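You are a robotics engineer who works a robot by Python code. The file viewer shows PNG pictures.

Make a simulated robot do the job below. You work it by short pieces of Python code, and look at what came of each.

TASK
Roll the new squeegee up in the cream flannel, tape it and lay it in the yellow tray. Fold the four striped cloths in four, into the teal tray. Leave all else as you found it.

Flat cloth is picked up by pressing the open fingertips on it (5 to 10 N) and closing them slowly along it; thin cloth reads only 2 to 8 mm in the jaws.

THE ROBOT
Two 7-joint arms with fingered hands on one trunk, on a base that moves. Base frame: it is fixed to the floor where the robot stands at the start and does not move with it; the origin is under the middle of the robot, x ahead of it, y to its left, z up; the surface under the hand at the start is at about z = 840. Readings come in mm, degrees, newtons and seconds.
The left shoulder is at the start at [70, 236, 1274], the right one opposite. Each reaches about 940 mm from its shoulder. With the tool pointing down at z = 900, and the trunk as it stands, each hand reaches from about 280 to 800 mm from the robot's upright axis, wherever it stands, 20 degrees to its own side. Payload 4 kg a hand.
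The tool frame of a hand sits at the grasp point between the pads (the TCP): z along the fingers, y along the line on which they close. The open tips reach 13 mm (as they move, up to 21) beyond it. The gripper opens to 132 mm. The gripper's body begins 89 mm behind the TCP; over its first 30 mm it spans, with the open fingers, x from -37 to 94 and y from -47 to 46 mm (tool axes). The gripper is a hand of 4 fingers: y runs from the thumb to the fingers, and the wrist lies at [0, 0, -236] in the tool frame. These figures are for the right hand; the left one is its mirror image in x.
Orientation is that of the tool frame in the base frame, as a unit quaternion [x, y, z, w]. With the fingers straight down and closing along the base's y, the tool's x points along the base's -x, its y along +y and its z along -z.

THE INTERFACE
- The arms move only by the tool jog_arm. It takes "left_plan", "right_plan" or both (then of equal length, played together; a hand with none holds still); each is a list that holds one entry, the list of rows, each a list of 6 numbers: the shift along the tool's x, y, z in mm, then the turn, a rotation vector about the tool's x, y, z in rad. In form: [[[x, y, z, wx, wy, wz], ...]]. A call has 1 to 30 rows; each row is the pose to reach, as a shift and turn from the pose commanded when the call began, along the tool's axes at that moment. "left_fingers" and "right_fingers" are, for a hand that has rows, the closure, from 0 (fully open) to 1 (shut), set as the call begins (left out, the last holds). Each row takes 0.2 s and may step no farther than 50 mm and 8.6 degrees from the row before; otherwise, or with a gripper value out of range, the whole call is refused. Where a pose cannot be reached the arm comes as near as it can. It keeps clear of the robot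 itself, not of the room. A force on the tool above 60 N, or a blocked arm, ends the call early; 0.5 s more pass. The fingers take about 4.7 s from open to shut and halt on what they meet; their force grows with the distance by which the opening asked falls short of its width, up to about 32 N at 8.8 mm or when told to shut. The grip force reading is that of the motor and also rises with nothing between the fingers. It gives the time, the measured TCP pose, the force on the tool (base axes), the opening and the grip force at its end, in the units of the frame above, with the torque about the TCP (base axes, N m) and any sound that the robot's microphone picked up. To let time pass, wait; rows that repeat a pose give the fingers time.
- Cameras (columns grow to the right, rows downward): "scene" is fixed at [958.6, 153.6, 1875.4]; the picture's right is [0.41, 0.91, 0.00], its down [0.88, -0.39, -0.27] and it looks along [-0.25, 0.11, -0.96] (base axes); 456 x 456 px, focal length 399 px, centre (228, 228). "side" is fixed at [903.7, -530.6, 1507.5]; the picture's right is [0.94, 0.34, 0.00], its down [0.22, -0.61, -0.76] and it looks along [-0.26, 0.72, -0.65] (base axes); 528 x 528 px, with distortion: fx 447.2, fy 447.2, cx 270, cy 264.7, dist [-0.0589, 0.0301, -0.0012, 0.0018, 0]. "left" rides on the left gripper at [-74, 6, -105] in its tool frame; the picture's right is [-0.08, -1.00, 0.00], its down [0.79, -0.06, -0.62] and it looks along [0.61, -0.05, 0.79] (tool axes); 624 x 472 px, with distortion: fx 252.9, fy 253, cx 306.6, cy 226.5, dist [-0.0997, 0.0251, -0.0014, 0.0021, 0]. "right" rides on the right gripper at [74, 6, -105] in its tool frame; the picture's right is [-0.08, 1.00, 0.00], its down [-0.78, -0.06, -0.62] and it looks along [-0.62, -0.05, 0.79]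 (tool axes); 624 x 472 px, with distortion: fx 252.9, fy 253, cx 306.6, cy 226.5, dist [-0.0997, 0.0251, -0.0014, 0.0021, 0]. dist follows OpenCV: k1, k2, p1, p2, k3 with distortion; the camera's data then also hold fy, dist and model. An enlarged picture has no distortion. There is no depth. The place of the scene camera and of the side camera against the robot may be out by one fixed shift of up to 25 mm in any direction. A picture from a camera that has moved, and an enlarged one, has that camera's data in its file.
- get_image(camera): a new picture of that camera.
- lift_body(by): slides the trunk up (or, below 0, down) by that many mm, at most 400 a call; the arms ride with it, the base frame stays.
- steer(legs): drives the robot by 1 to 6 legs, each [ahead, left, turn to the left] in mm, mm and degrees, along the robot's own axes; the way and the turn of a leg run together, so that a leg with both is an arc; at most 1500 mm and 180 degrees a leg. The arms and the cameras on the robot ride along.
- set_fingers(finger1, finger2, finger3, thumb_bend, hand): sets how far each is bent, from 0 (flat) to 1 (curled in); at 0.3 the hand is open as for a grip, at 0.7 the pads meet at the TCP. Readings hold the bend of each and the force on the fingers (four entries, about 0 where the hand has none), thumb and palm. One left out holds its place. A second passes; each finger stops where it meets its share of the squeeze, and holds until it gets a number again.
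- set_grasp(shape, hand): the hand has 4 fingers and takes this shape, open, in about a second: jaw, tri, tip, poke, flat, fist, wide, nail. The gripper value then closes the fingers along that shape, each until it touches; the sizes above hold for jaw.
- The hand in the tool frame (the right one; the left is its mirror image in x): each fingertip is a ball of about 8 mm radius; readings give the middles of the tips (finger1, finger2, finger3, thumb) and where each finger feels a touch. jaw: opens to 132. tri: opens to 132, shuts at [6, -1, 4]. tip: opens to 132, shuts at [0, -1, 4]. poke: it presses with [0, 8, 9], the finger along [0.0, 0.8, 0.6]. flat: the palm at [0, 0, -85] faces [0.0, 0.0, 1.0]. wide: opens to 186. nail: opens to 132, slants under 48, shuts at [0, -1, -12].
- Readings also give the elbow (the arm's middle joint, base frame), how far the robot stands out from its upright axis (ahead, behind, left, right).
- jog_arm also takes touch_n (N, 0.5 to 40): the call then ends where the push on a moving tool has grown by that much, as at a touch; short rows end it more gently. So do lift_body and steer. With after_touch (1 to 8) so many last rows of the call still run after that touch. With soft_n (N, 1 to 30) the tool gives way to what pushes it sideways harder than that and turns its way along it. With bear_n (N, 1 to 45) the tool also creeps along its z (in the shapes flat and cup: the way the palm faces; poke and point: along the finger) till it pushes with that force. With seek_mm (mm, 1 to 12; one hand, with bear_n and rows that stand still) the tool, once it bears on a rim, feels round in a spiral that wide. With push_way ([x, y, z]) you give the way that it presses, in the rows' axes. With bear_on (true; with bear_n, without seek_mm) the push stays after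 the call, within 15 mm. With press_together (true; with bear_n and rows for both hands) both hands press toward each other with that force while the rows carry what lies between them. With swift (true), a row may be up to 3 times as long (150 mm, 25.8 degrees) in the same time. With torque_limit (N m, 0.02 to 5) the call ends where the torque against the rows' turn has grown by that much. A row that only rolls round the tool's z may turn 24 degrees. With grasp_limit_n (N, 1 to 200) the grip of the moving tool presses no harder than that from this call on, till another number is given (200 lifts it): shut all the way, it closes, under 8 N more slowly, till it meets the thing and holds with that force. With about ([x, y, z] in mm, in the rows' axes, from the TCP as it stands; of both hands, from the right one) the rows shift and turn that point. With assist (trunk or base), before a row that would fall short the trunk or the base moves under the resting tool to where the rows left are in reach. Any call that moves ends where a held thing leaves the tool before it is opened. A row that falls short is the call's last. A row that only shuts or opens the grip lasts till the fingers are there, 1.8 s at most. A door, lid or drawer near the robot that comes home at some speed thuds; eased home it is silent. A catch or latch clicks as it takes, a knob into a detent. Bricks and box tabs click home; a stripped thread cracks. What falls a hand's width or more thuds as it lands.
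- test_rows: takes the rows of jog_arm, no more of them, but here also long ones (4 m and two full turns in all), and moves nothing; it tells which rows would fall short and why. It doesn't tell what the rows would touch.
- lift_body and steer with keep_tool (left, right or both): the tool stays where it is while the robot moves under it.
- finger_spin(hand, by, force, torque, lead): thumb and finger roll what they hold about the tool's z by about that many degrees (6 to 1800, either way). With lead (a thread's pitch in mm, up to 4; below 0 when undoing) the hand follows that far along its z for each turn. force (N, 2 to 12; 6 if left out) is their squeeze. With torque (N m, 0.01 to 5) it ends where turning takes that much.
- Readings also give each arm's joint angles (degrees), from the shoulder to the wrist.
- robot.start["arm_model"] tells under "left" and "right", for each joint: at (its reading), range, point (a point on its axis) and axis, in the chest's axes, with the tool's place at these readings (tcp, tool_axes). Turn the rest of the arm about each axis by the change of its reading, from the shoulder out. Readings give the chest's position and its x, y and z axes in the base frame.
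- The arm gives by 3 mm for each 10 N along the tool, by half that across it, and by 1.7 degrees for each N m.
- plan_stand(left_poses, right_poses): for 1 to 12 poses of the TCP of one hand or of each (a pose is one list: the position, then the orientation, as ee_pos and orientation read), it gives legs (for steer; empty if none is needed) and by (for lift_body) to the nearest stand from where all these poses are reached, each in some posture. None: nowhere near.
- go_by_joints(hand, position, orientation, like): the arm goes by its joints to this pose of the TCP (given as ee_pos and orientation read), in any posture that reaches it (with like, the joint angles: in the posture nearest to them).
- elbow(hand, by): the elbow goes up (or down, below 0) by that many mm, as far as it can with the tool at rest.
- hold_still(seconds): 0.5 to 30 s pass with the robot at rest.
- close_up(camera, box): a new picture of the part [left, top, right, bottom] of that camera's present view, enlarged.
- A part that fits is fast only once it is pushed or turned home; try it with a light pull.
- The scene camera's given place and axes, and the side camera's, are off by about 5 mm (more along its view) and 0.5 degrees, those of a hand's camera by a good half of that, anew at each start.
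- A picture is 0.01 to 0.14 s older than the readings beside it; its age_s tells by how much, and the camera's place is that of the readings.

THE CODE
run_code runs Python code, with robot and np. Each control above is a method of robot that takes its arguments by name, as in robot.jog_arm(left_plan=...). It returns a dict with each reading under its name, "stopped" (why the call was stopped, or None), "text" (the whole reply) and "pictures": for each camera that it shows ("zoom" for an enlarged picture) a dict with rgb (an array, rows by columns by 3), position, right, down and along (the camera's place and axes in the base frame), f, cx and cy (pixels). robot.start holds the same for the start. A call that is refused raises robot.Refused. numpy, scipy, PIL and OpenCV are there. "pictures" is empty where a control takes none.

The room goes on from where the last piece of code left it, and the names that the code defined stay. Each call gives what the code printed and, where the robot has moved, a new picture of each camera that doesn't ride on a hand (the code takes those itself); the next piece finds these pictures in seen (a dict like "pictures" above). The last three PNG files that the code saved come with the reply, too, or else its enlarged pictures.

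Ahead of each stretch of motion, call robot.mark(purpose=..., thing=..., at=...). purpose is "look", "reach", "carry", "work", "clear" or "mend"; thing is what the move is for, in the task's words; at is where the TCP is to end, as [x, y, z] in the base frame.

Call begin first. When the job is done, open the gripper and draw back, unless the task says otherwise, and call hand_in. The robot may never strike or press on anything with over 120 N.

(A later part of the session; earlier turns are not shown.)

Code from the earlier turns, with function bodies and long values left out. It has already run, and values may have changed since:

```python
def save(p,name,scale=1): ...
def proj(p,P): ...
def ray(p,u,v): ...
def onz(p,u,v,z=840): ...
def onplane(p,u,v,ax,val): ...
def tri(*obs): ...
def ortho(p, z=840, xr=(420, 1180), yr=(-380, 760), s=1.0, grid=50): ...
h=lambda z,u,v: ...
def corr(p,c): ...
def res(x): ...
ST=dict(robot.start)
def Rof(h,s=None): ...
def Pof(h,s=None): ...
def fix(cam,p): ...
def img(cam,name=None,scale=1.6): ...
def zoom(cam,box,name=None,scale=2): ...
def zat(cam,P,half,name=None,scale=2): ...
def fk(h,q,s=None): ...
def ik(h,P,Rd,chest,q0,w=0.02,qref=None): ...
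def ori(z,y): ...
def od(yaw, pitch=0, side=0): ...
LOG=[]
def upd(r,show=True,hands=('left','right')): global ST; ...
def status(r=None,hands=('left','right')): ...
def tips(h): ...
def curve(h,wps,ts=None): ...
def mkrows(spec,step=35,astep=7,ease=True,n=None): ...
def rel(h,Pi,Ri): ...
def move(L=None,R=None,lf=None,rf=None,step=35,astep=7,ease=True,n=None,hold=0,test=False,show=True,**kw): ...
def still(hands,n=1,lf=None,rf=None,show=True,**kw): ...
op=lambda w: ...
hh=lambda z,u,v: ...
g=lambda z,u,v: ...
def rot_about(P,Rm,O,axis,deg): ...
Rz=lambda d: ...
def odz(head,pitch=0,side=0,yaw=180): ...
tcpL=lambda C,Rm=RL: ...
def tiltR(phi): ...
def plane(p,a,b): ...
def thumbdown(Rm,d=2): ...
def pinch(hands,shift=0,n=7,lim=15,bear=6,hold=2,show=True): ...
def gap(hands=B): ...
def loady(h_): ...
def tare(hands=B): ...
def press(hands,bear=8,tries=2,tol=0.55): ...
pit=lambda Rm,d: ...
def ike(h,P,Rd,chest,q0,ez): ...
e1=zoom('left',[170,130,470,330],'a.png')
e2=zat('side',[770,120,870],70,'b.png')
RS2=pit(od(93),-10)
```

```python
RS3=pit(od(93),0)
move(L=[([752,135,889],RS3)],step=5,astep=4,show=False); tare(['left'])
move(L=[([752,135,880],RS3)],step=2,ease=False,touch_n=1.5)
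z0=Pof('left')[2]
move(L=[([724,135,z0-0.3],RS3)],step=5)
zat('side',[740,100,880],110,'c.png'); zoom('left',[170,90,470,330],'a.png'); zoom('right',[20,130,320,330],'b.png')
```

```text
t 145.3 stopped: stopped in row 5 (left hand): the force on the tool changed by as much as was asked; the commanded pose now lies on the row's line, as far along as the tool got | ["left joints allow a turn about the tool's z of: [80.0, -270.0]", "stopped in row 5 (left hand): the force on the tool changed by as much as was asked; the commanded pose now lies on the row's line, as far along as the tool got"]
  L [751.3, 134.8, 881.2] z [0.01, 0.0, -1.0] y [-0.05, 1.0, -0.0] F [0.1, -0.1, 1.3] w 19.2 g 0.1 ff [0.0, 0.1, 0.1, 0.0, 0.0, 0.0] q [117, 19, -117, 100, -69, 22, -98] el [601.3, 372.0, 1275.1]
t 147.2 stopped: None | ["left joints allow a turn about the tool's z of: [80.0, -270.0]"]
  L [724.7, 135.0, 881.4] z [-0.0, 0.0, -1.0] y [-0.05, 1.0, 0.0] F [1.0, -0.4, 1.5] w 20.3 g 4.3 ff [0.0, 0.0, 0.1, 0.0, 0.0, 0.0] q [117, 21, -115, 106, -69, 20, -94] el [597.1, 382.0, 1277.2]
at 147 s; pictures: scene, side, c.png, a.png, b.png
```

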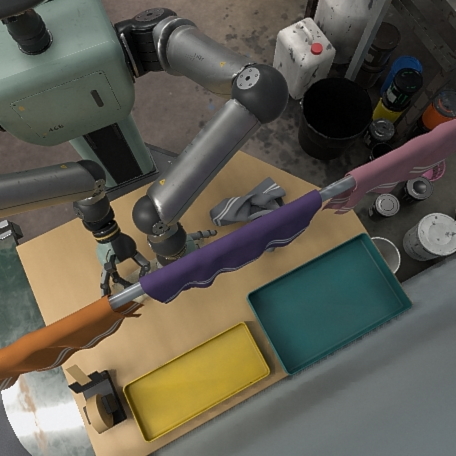

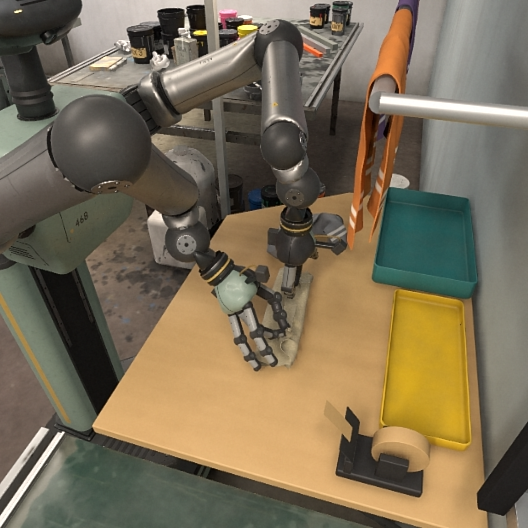

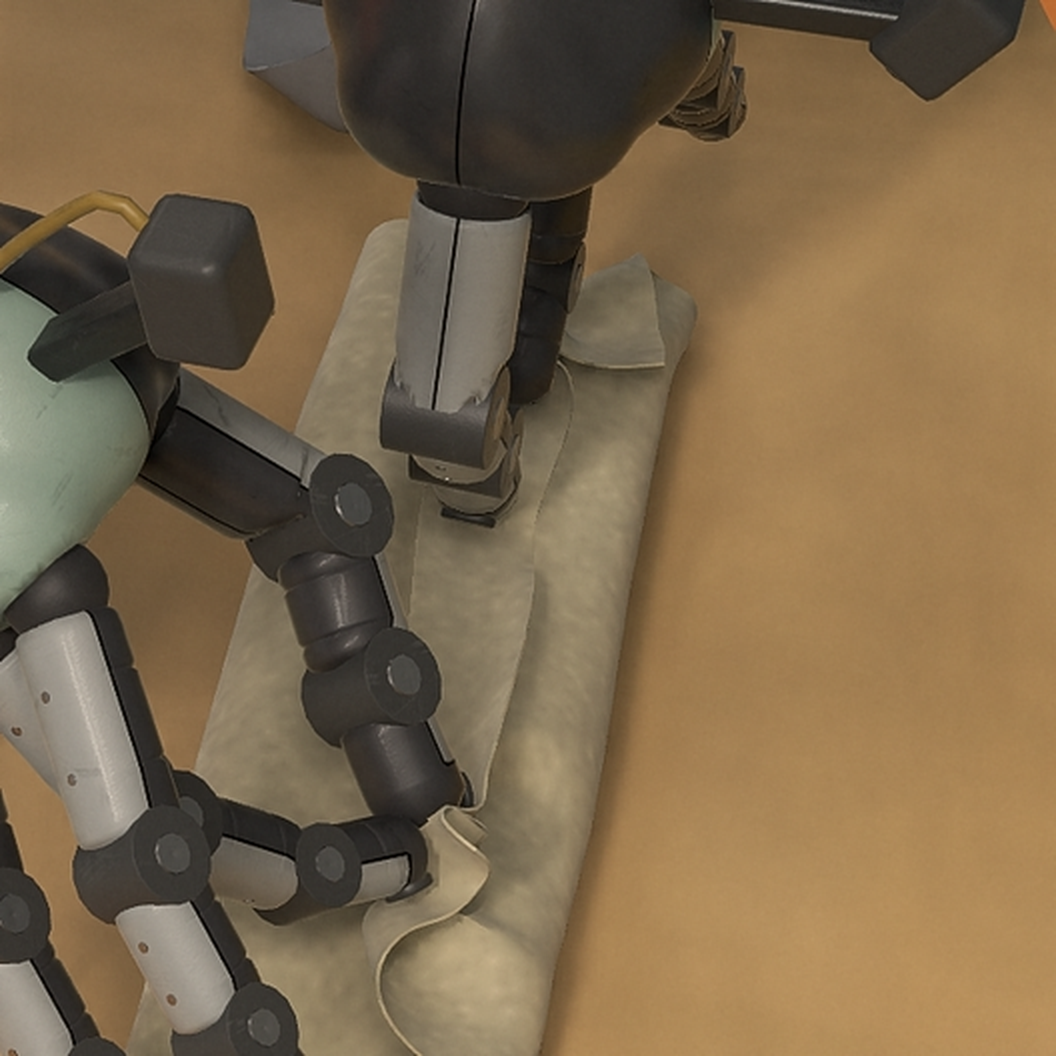

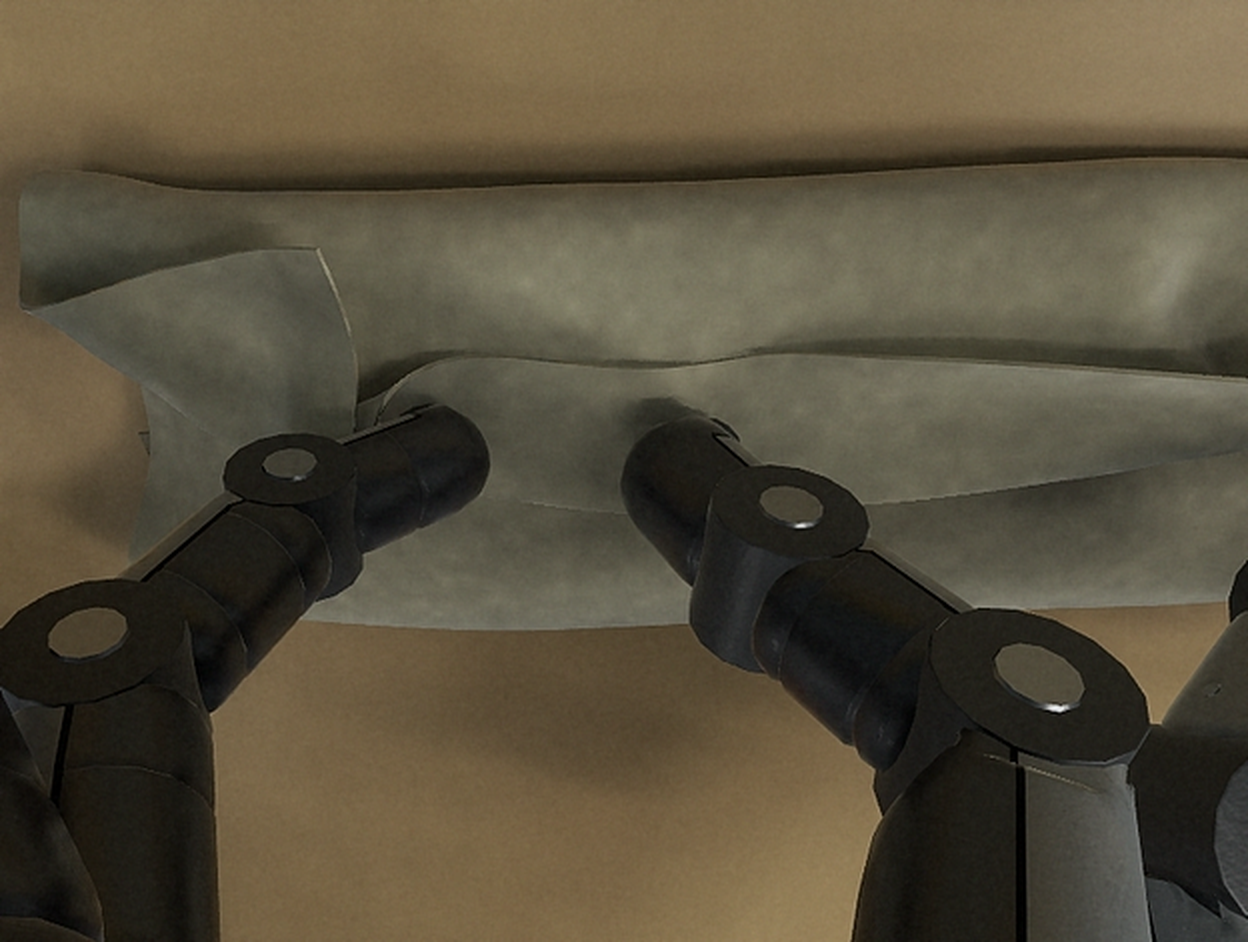

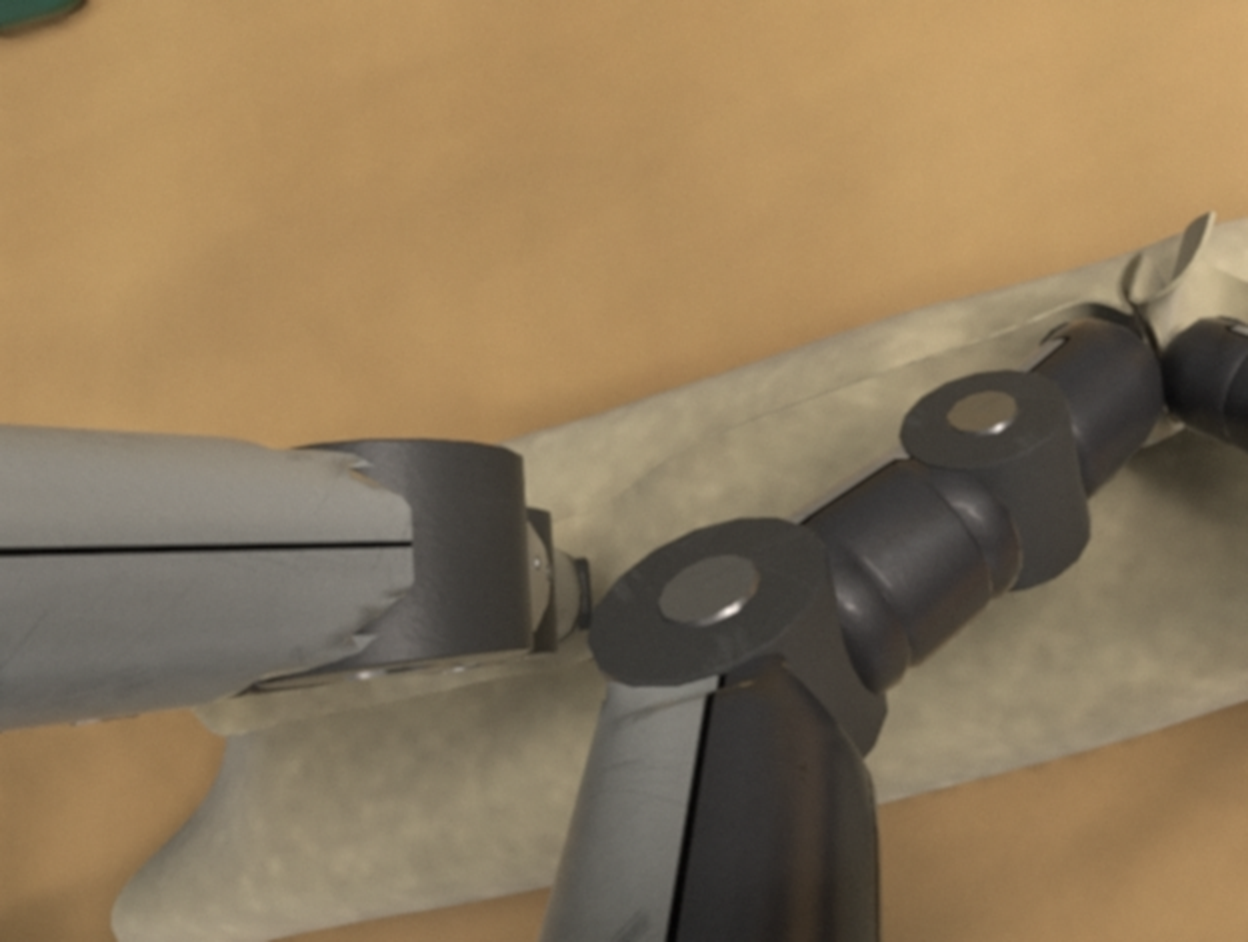

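```python
robot.mark(purpose='mend',thing='the cream flannel',at=[750,110,880])
move(L=[([726,138,905],od(95,0)),([775,135,925],od(140,0)),([820,118,915],od(190,-6))],
     R=[([740,5,891],None),([746,5,900],None),([752,4,908],None)],step=20,astep=6,show=False)
upd(robot.set_grasp(shape='jaw',hand='left'))
f1=zat('side',[750,100,880],120,'c.png'); f2=img('left','a.png'); f3=zoom('right',[20,110,380,330],'b.png')
```

```text
t 149.1 stopped: None | []
  L [727.8, 138.4, 908.8] z [0.0, -0.0, -1.0] y [-0.16, 0.99, -0.0] F [-0.3, 0.0, -0.2] w 122.5 g 0.1 ff [0.0, 0.0, 0.1, 0.0, 0.1, 0.1] q [120, 22, -113, 105, -72, 23, -89] el [589.2, 388.0, 1288.0]
  R [740.7, 5.0, 892.3] z [0.72, -0.0, -0.69] y [-0.07, -1.0, -0.06] F [0.3, 0.1, 0.4] w 0.0 g 15.2 ff [0.1, 0.1, 0.0, 0.1, 0.0, 0.0] q [124, 2, -123, 130, -71, -30, -49] el [591.0, -175.0, 1315.9]
at 149 s; pictures: scene, side, c.png, a.png, b.png
```

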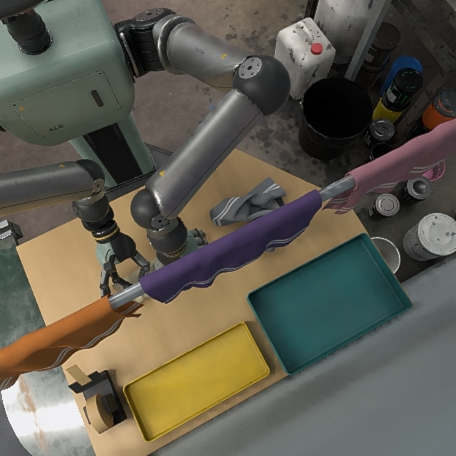

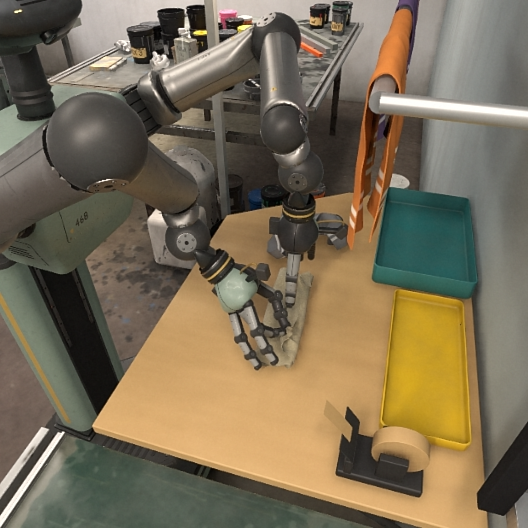

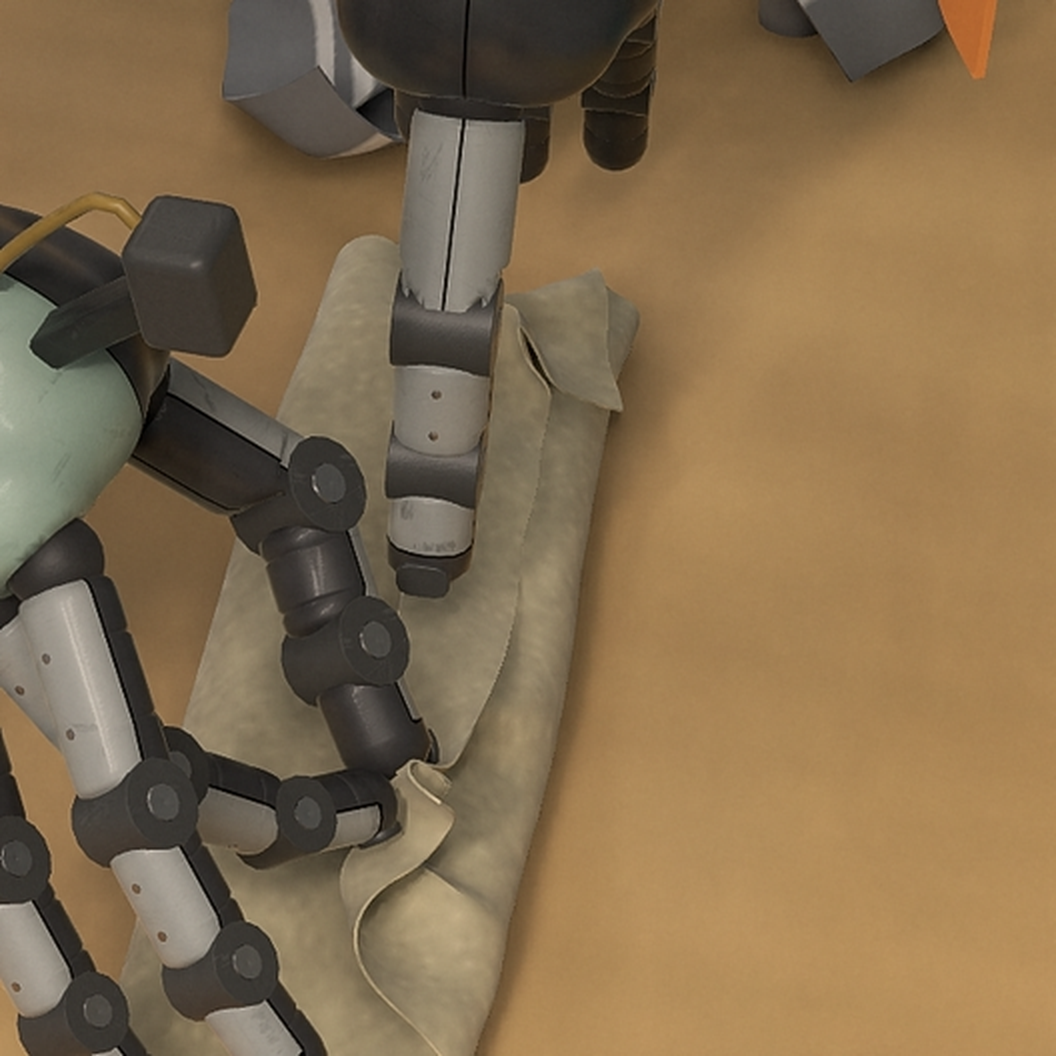

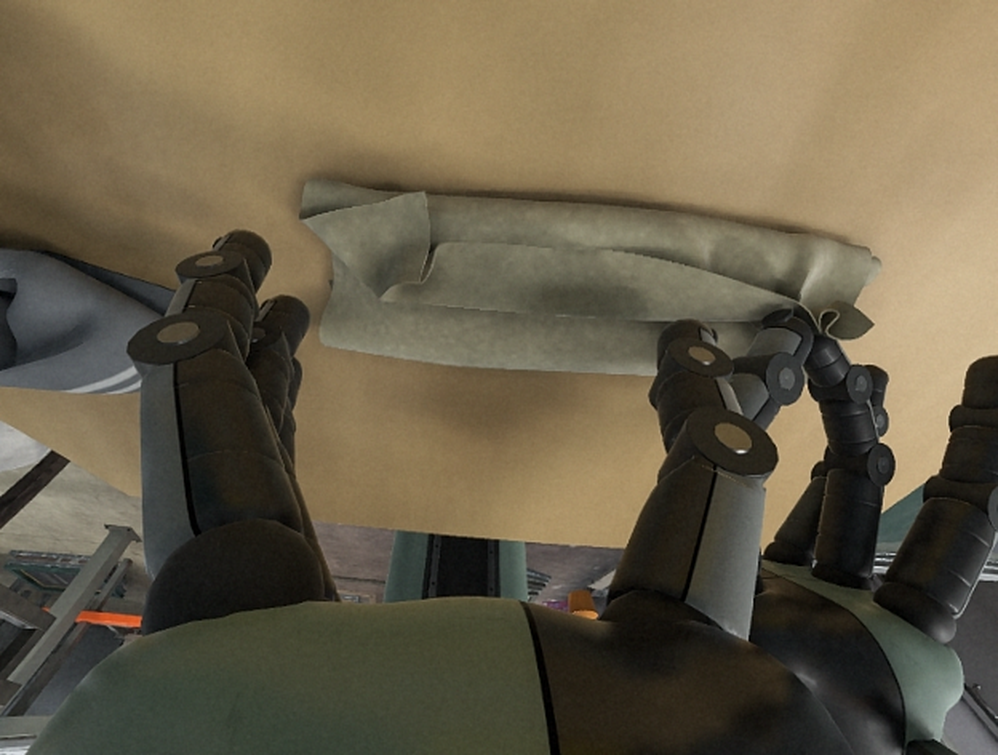

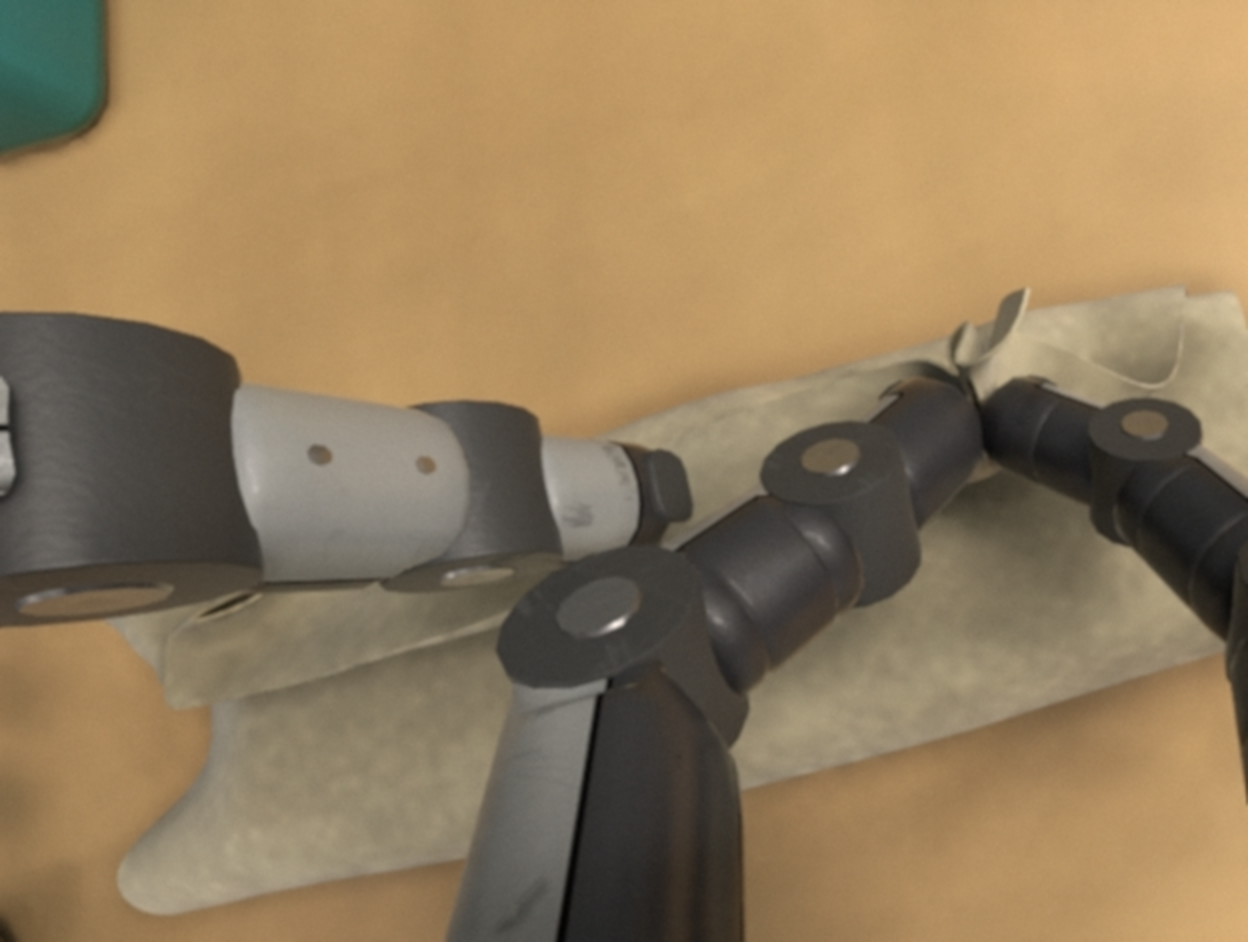

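```python
print(LOG[-2]['stopped']); print(LOG[-2]['text'][-600:])
_move=move
class Halt(Exception): pass
def move(*a,**k):
    r=_move(*a,**k)
    if not k.get('test') and not k.get('touch_n'):
        bad=r['stopped'] or ('short' in r['text'])
        if bad: status(r); raise Halt(str(r['stopped']))
    return r
print(tips('left').round(),tips('right').round())
```

```text
stopped in row 3 (left hand): the held thing left the tool; the commanded pose is now the measured one
-13.6, 3.1]]
right_joint angles: [124.1, 2.3, -122.8, 129.9, -71.3, -30.3, -48.7]
right_elbow: [591.0, -175.0, 1315.9]
left joints allow a turn about the tool's z of: [90.0, -260.0]
right joints allow a turn about the tool's z of: [220.0, -120.0]
trunk travel left (down, up): [-614.0, 326.0]
robot x, y, heading: [223.0, 45.7, -0.2]
stands out: [600.0, 290.0, 410.0, 310.0]
chest position: [227.2, 48.9, 1134.6]
chest axes: [[1.0, -0.0016, -0.0037], [0.0016, 1.0, -0.0003], [0.0037, 0.0003, 1.0]]
stopped in row 3 (left hand): the held thing left the tool; the commanded pose is now the measured one
[[739. 215. 903.]
 [717. 206. 901.]
 [693. 208. 903.]
 [739.  67. 904.]] [[754. -75. 902.]
 [744.   1. 888.]
 [722. -70. 868.]
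 [744.  19. 891.]]
at 149 s; pictures: none, as the robot has not moved
```

```python
move(L=[([755,140,922],od(120,0)),([795,135,925],od(160,-3)),([835,118,912],od(190,-6))],
     R=[([743,5,896],None),([748,5,902],None),([754,4,908],None)],lf=op(72),step=20,astep=6)
f1=zat('side',[750,100,880],120,'c.png'); f2=img('left','a.png'); f3=zoom('right',[20,110,380,330],'b.png')
```

```text
t 153.1 stopped: None | ["left joints allow a turn about the tool's z of: [170.0, -200.0]", "right joints allow a turn about the tool's z of: [230.0, -120.0]"]
  L [835.0, 117.7, 912.7] z [-0.1, -0.0, -0.99] y [-0.98, -0.18, 0.1] F [0.0, 0.0, 0.0] w 72.0 g 0.0 ff [0.0, 0.0, 0.0, 0.0, 0.1, 0.0] q [116, 3, -126, 66, -73, 43, -21] el [614.1, 279.0, 1272.1]
  R [753.5, 3.4, 908.2] z [0.72, -0.0, -0.69] y [-0.07, -1.0, -0.06] F [-0.1, 0.4, 0.2] w 0.0 g 15.0 ff [0.0, 0.1, 0.1, 0.0, 0.0, 0.0] q [126, 5, -122, 129, -70, -28, -53] el [585.9, -191.1, 1324.1]
at 154 s; pictures: scene, side, c.png, a.png, b.png
```

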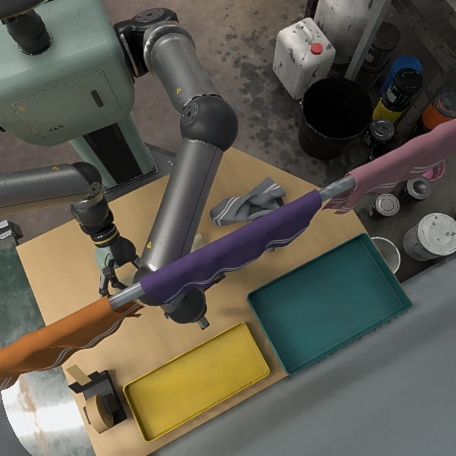

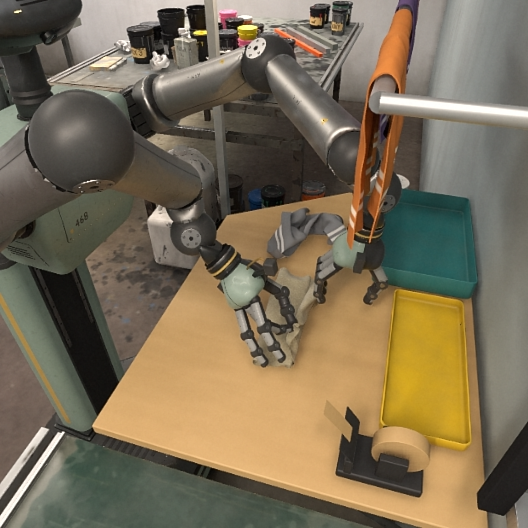

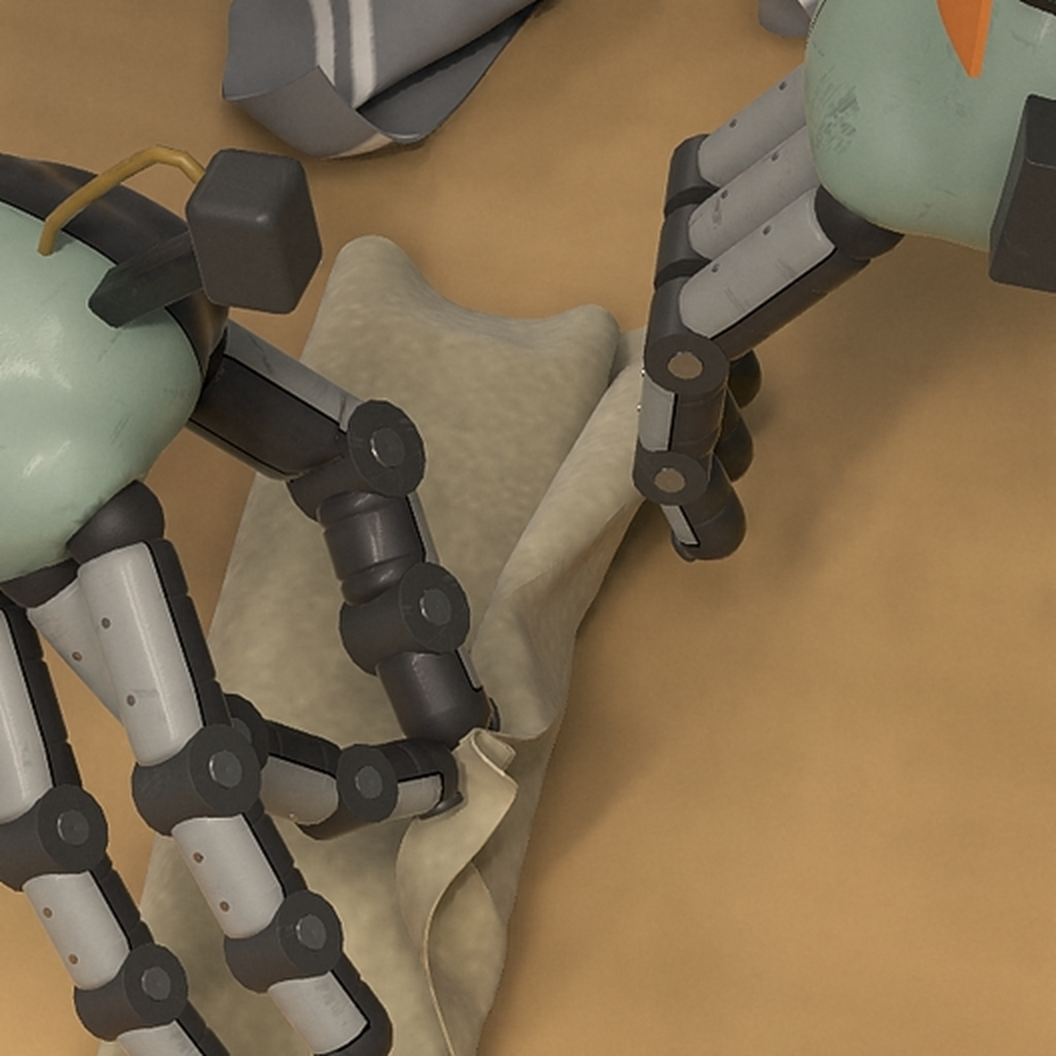

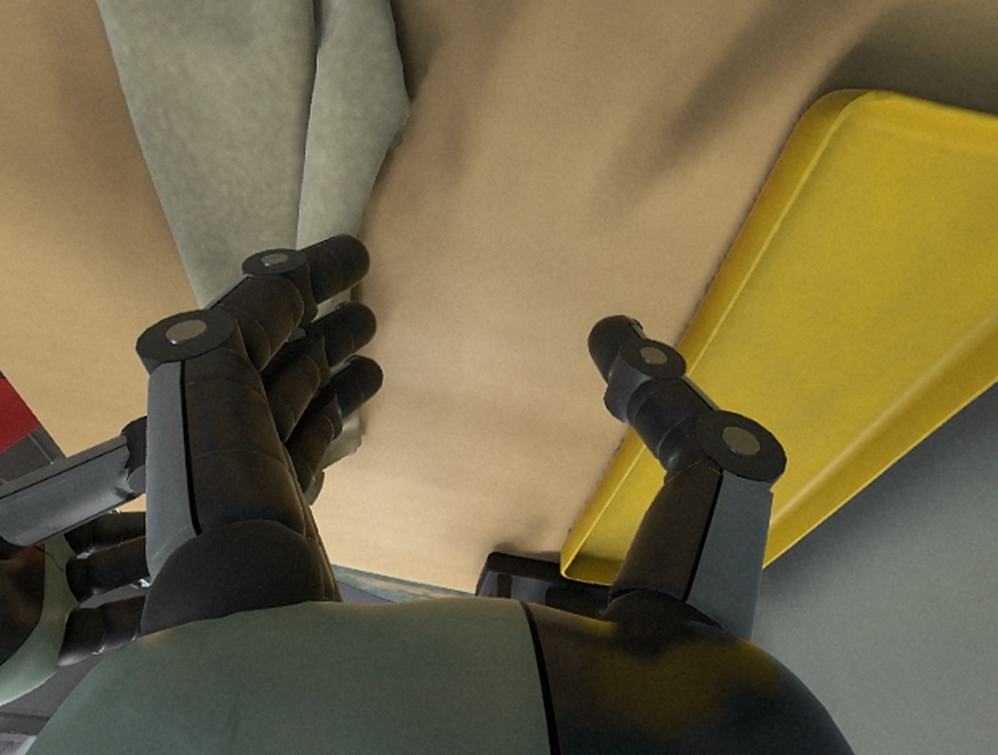

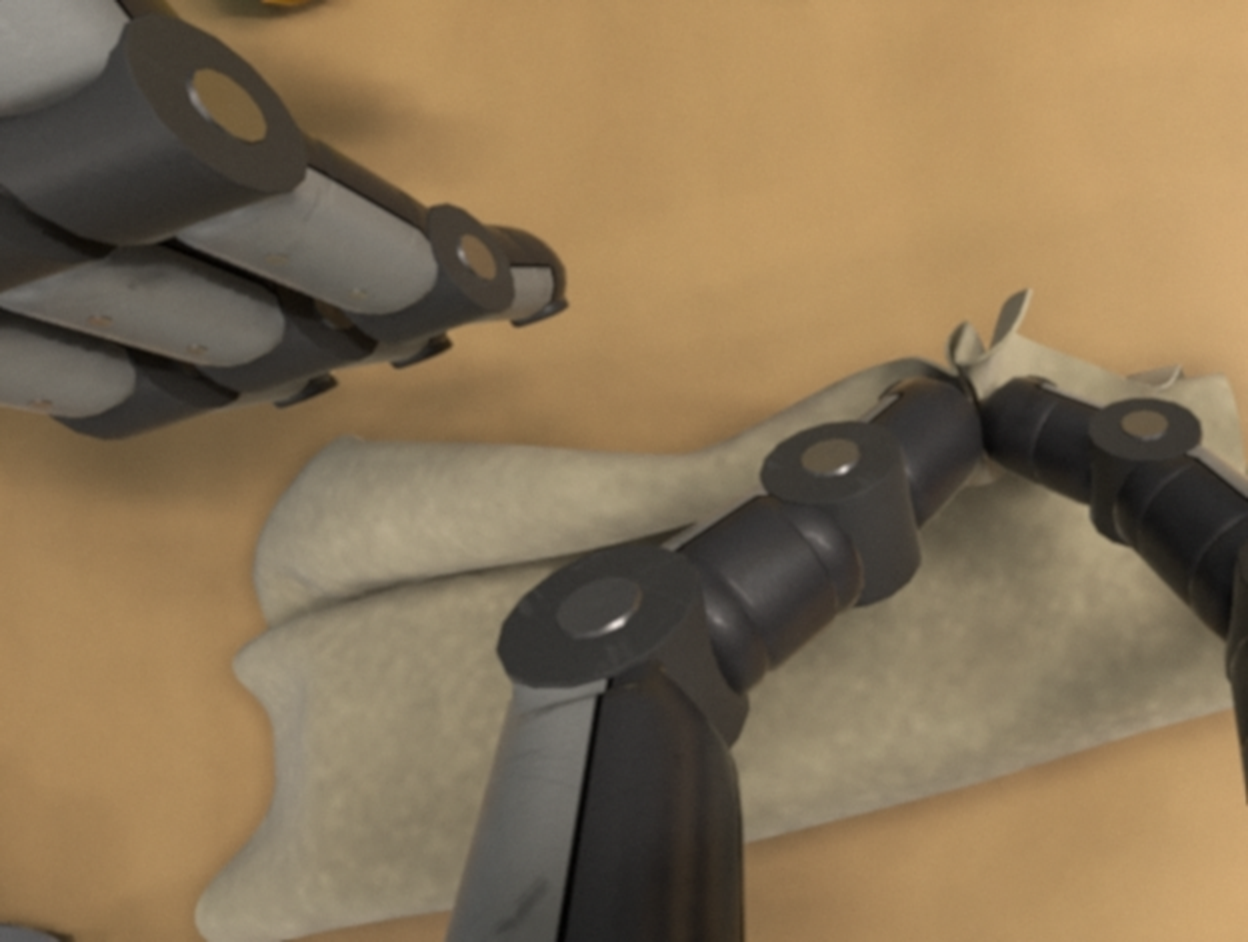

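```python
upd(robot.set_fingers(finger1=0.33,finger2=0.33,finger3=0.33,thumb_bend=0.9,hand='left'),hands=['left']); print(ST['left_fingertips'])
offW=np.array(ST['left_fingertips'][1])
RW=odz(10,-8)
tw=lambda C,Rm=RW: np.array(C,float)-Rm@offW
Lp=[(tw([800,100,900]),RW),(tw([815,80,872]),RW),(tw([812,72,856]),RW)]
move(L=Lp,step=12,test=True)
```

```text
t 155.1 stopped: None | []
  L [835.1, 118.2, 912.1] z [-0.1, -0.0, -0.99] y [-0.98, -0.18, 0.1] F [-0.2, 0.0, 0.0] w 54.7 g 0.1 ff [0.0, 0.0, 0.0, 0.0, 0.1, 0.0] q [116, 4, -126, 66, -73, 42, -21] el [614.0, 279.9, 1271.9]
[[-23.5, 60.3, 4.4], [-0.2, 59.8, 6.4], [23.4, 60.0, 5.7], [0.5, -4.5, -6.1]]
rows 9 every row is in reach
left fingertips at the last pose, as now bent (base frame): [[808.0, 95.0, 857.0], [812.0, 72.0, 856.0], [816.0, 50.0, 856.0], [877.0, 84.0, 860.0]]
at 155 s; pictures: scene, side
```

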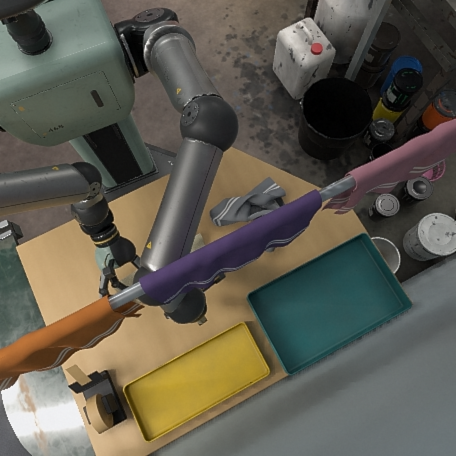

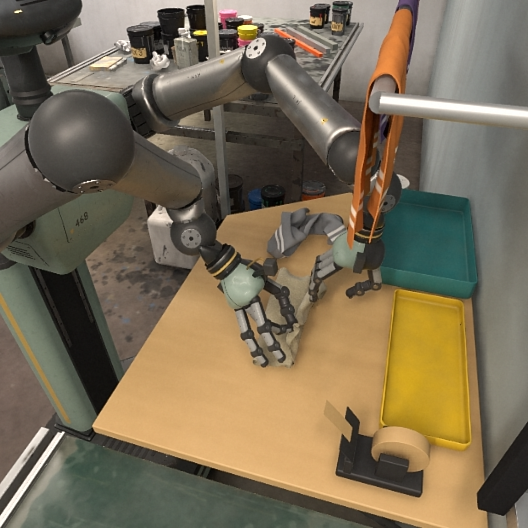

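```python
move(L=Lp,step=14); print(tips('left').round(1))
f1=zat('side',[770,70,875],90,'c.png'); f2=img('left','a.png'); f3=zoom('right',[20,110,380,330],'b.png')
```

```text
t 157.9 stopped: None | ["left joints allow a turn about the tool's z of: [160.0, -210.0]"]
  L [871.2, 82.9, 853.6] z [-0.14, -0.02, -0.99] y [-0.97, -0.18, 0.14] F [0.1, -0.2, 0.2] w 45.2 g 0.1 ff [0.0, 0.0, 0.0, 0.0, 0.1, 0.0] q [106, -10, -138, 43, -69, 54, -27] el [625.1, 201.1, 1206.1]
[[799.5  93.8 858.5]
 [802.9  70.4 858.7]
 [807.6  48.  858.3]
 [856.   79.9 873.3]]
at 158 s; pictures: scene, side, c.png, a.png, b.png
```

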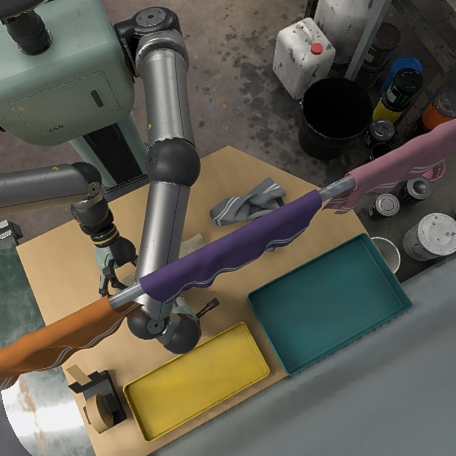

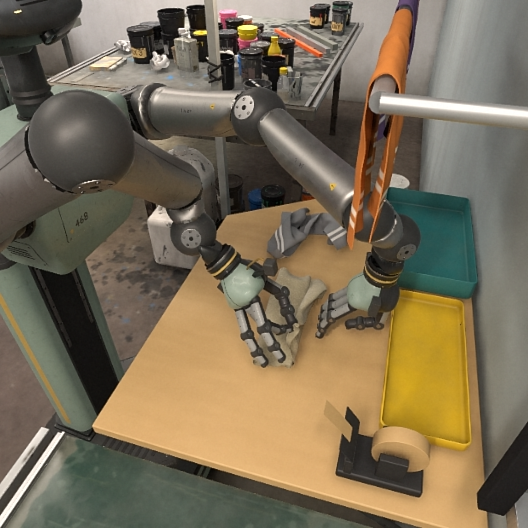

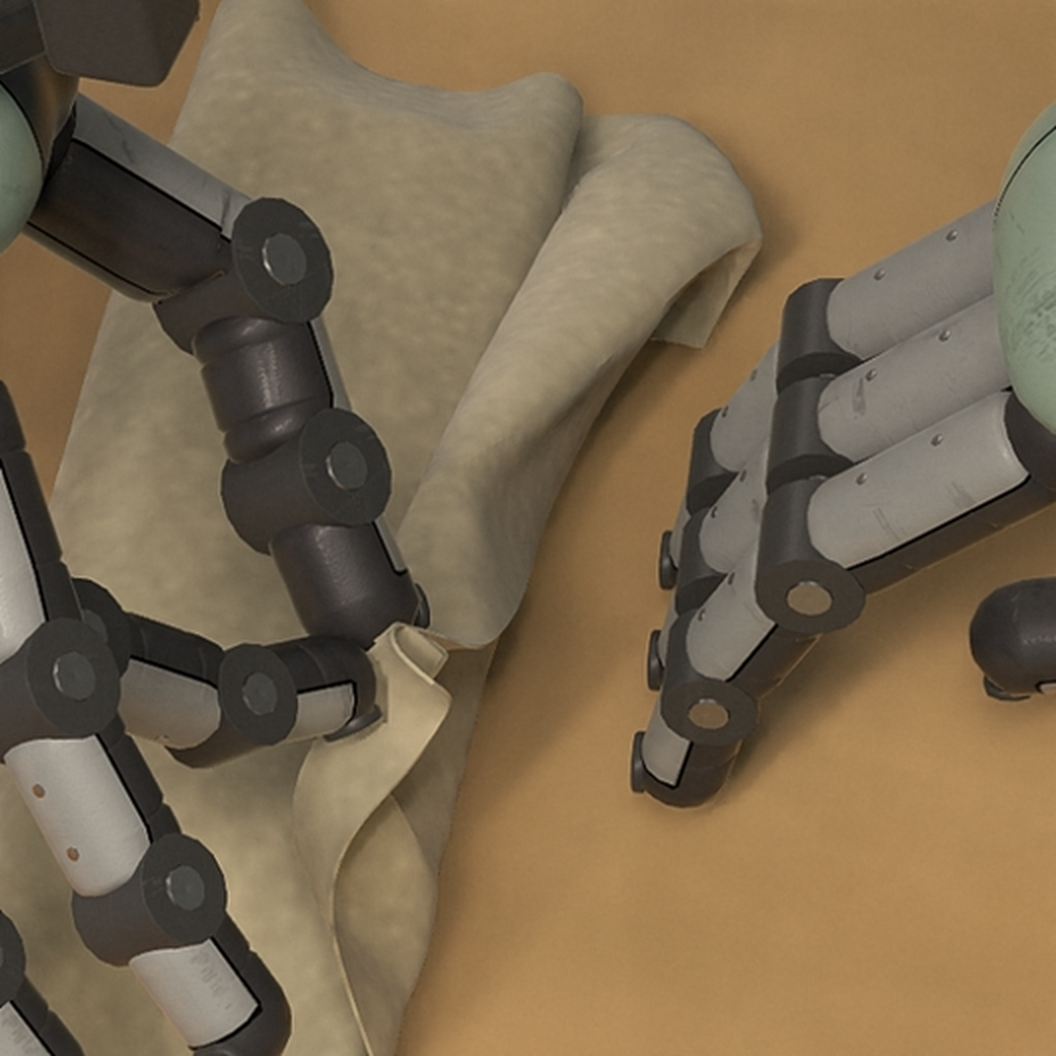

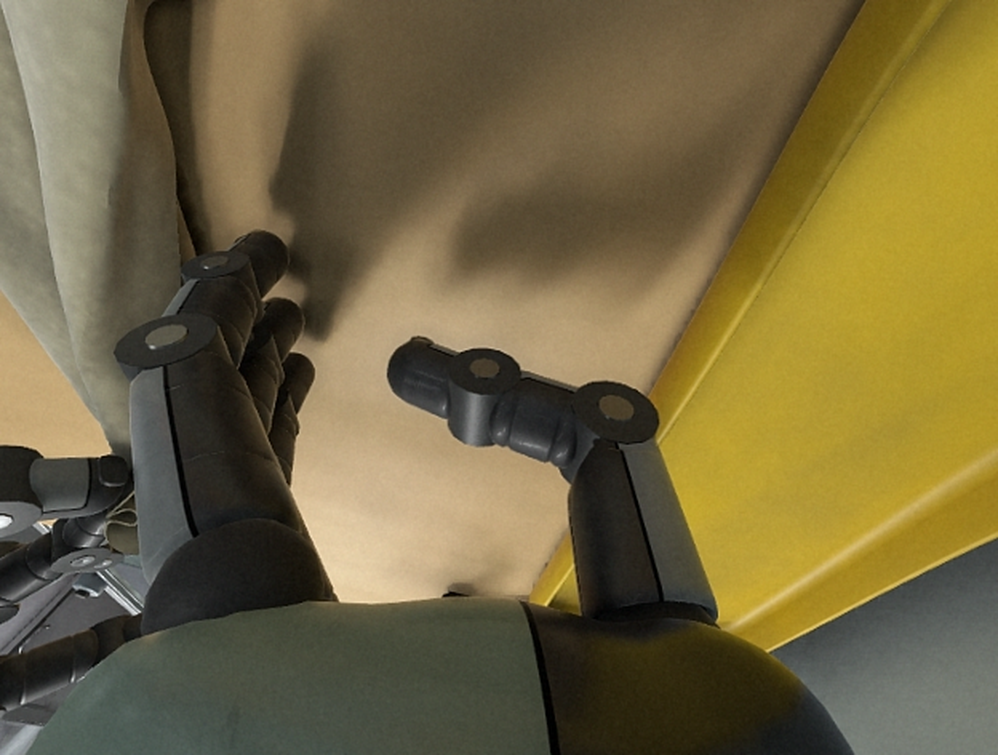

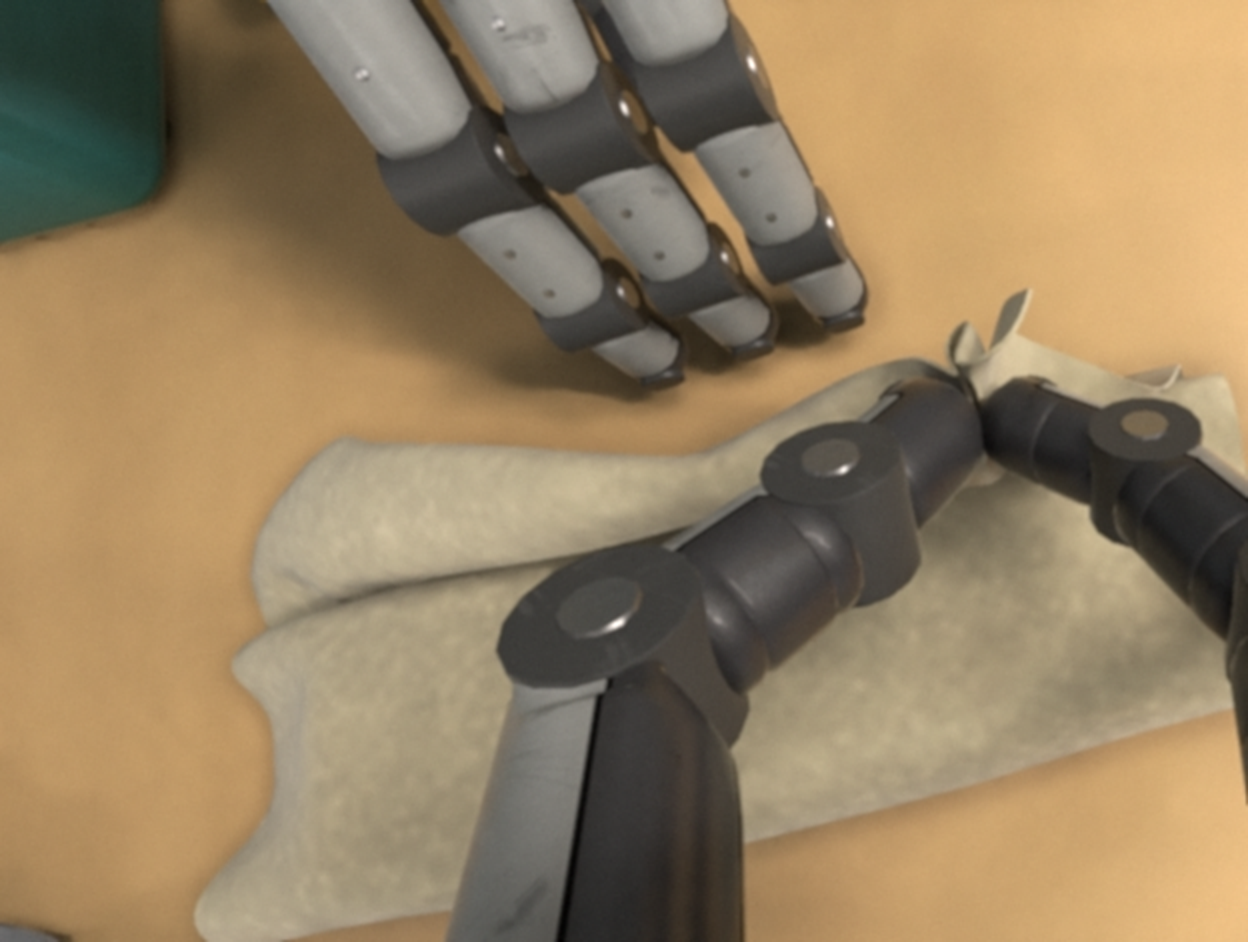

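```python
offW=np.array(ST['left_fingertips'][1]); tw=lambda C,Rm=RW: np.array(C,float)-Rm@offW
nv=np.array([np.cos(np.radians(10)),np.sin(np.radians(10)),0])
sp_=lambda s,z,y=72: (tw(np.array([768-(y-70)*0.174,y,z])+nv*s),RW)
move(L=[sp_(20,857),sp_(13,860),sp_(8,867),sp_(2,870)],R=[([748,4,902],None),([742,4,895],None),([737,4,890],None),([734,4,887],None)],step=6)
print(tips('left').round(1))
f1=zat('side',[755,80,875],80,'c.png'); f2=zoom('left',[0,60,300,330],'a.png'); f3=zoom('right',[20,110,380,330],'b.png')
```

```text
t 160.1 stopped: None | ["left joints allow a turn about the tool's z of: [170.0, -200.0]", "right joints allow a turn about the tool's z of: [220.0, -130.0]"]
  L [837.2, 85.2, 865.5] z [-0.14, -0.02, -0.99] y [-0.98, -0.16, 0.14] F [0.0, -0.2, 0.0] w 45.2 g 0.1 ff [0.0, 0.1, 0.0, 0.0, 0.1, 0.0] q [110, -2, -126, 59, -71, 43, -22] el [626.1, 248.9, 1233.9]
  R [734.1, 4.0, 887.0] z [0.72, -0.0, -0.69] y [-0.06, -1.0, -0.06] F [0.1, 0.1, 0.8] w 0.0 g 14.5 ff [0.0, 0.1, 0.1, 0.1, 0.1, 0.1] q [124, 1, -123, 131, -72, -31, -46] el [592.0, -169.1, 1313.1]
[[765.6  96.8 870.6]
 [768.8  73.4 870.9]
 [773.2  51.  870.7]
 [822.   82.5 885.3]]
at 160 s; pictures: scene, side, c.png, a.png, b.png
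```

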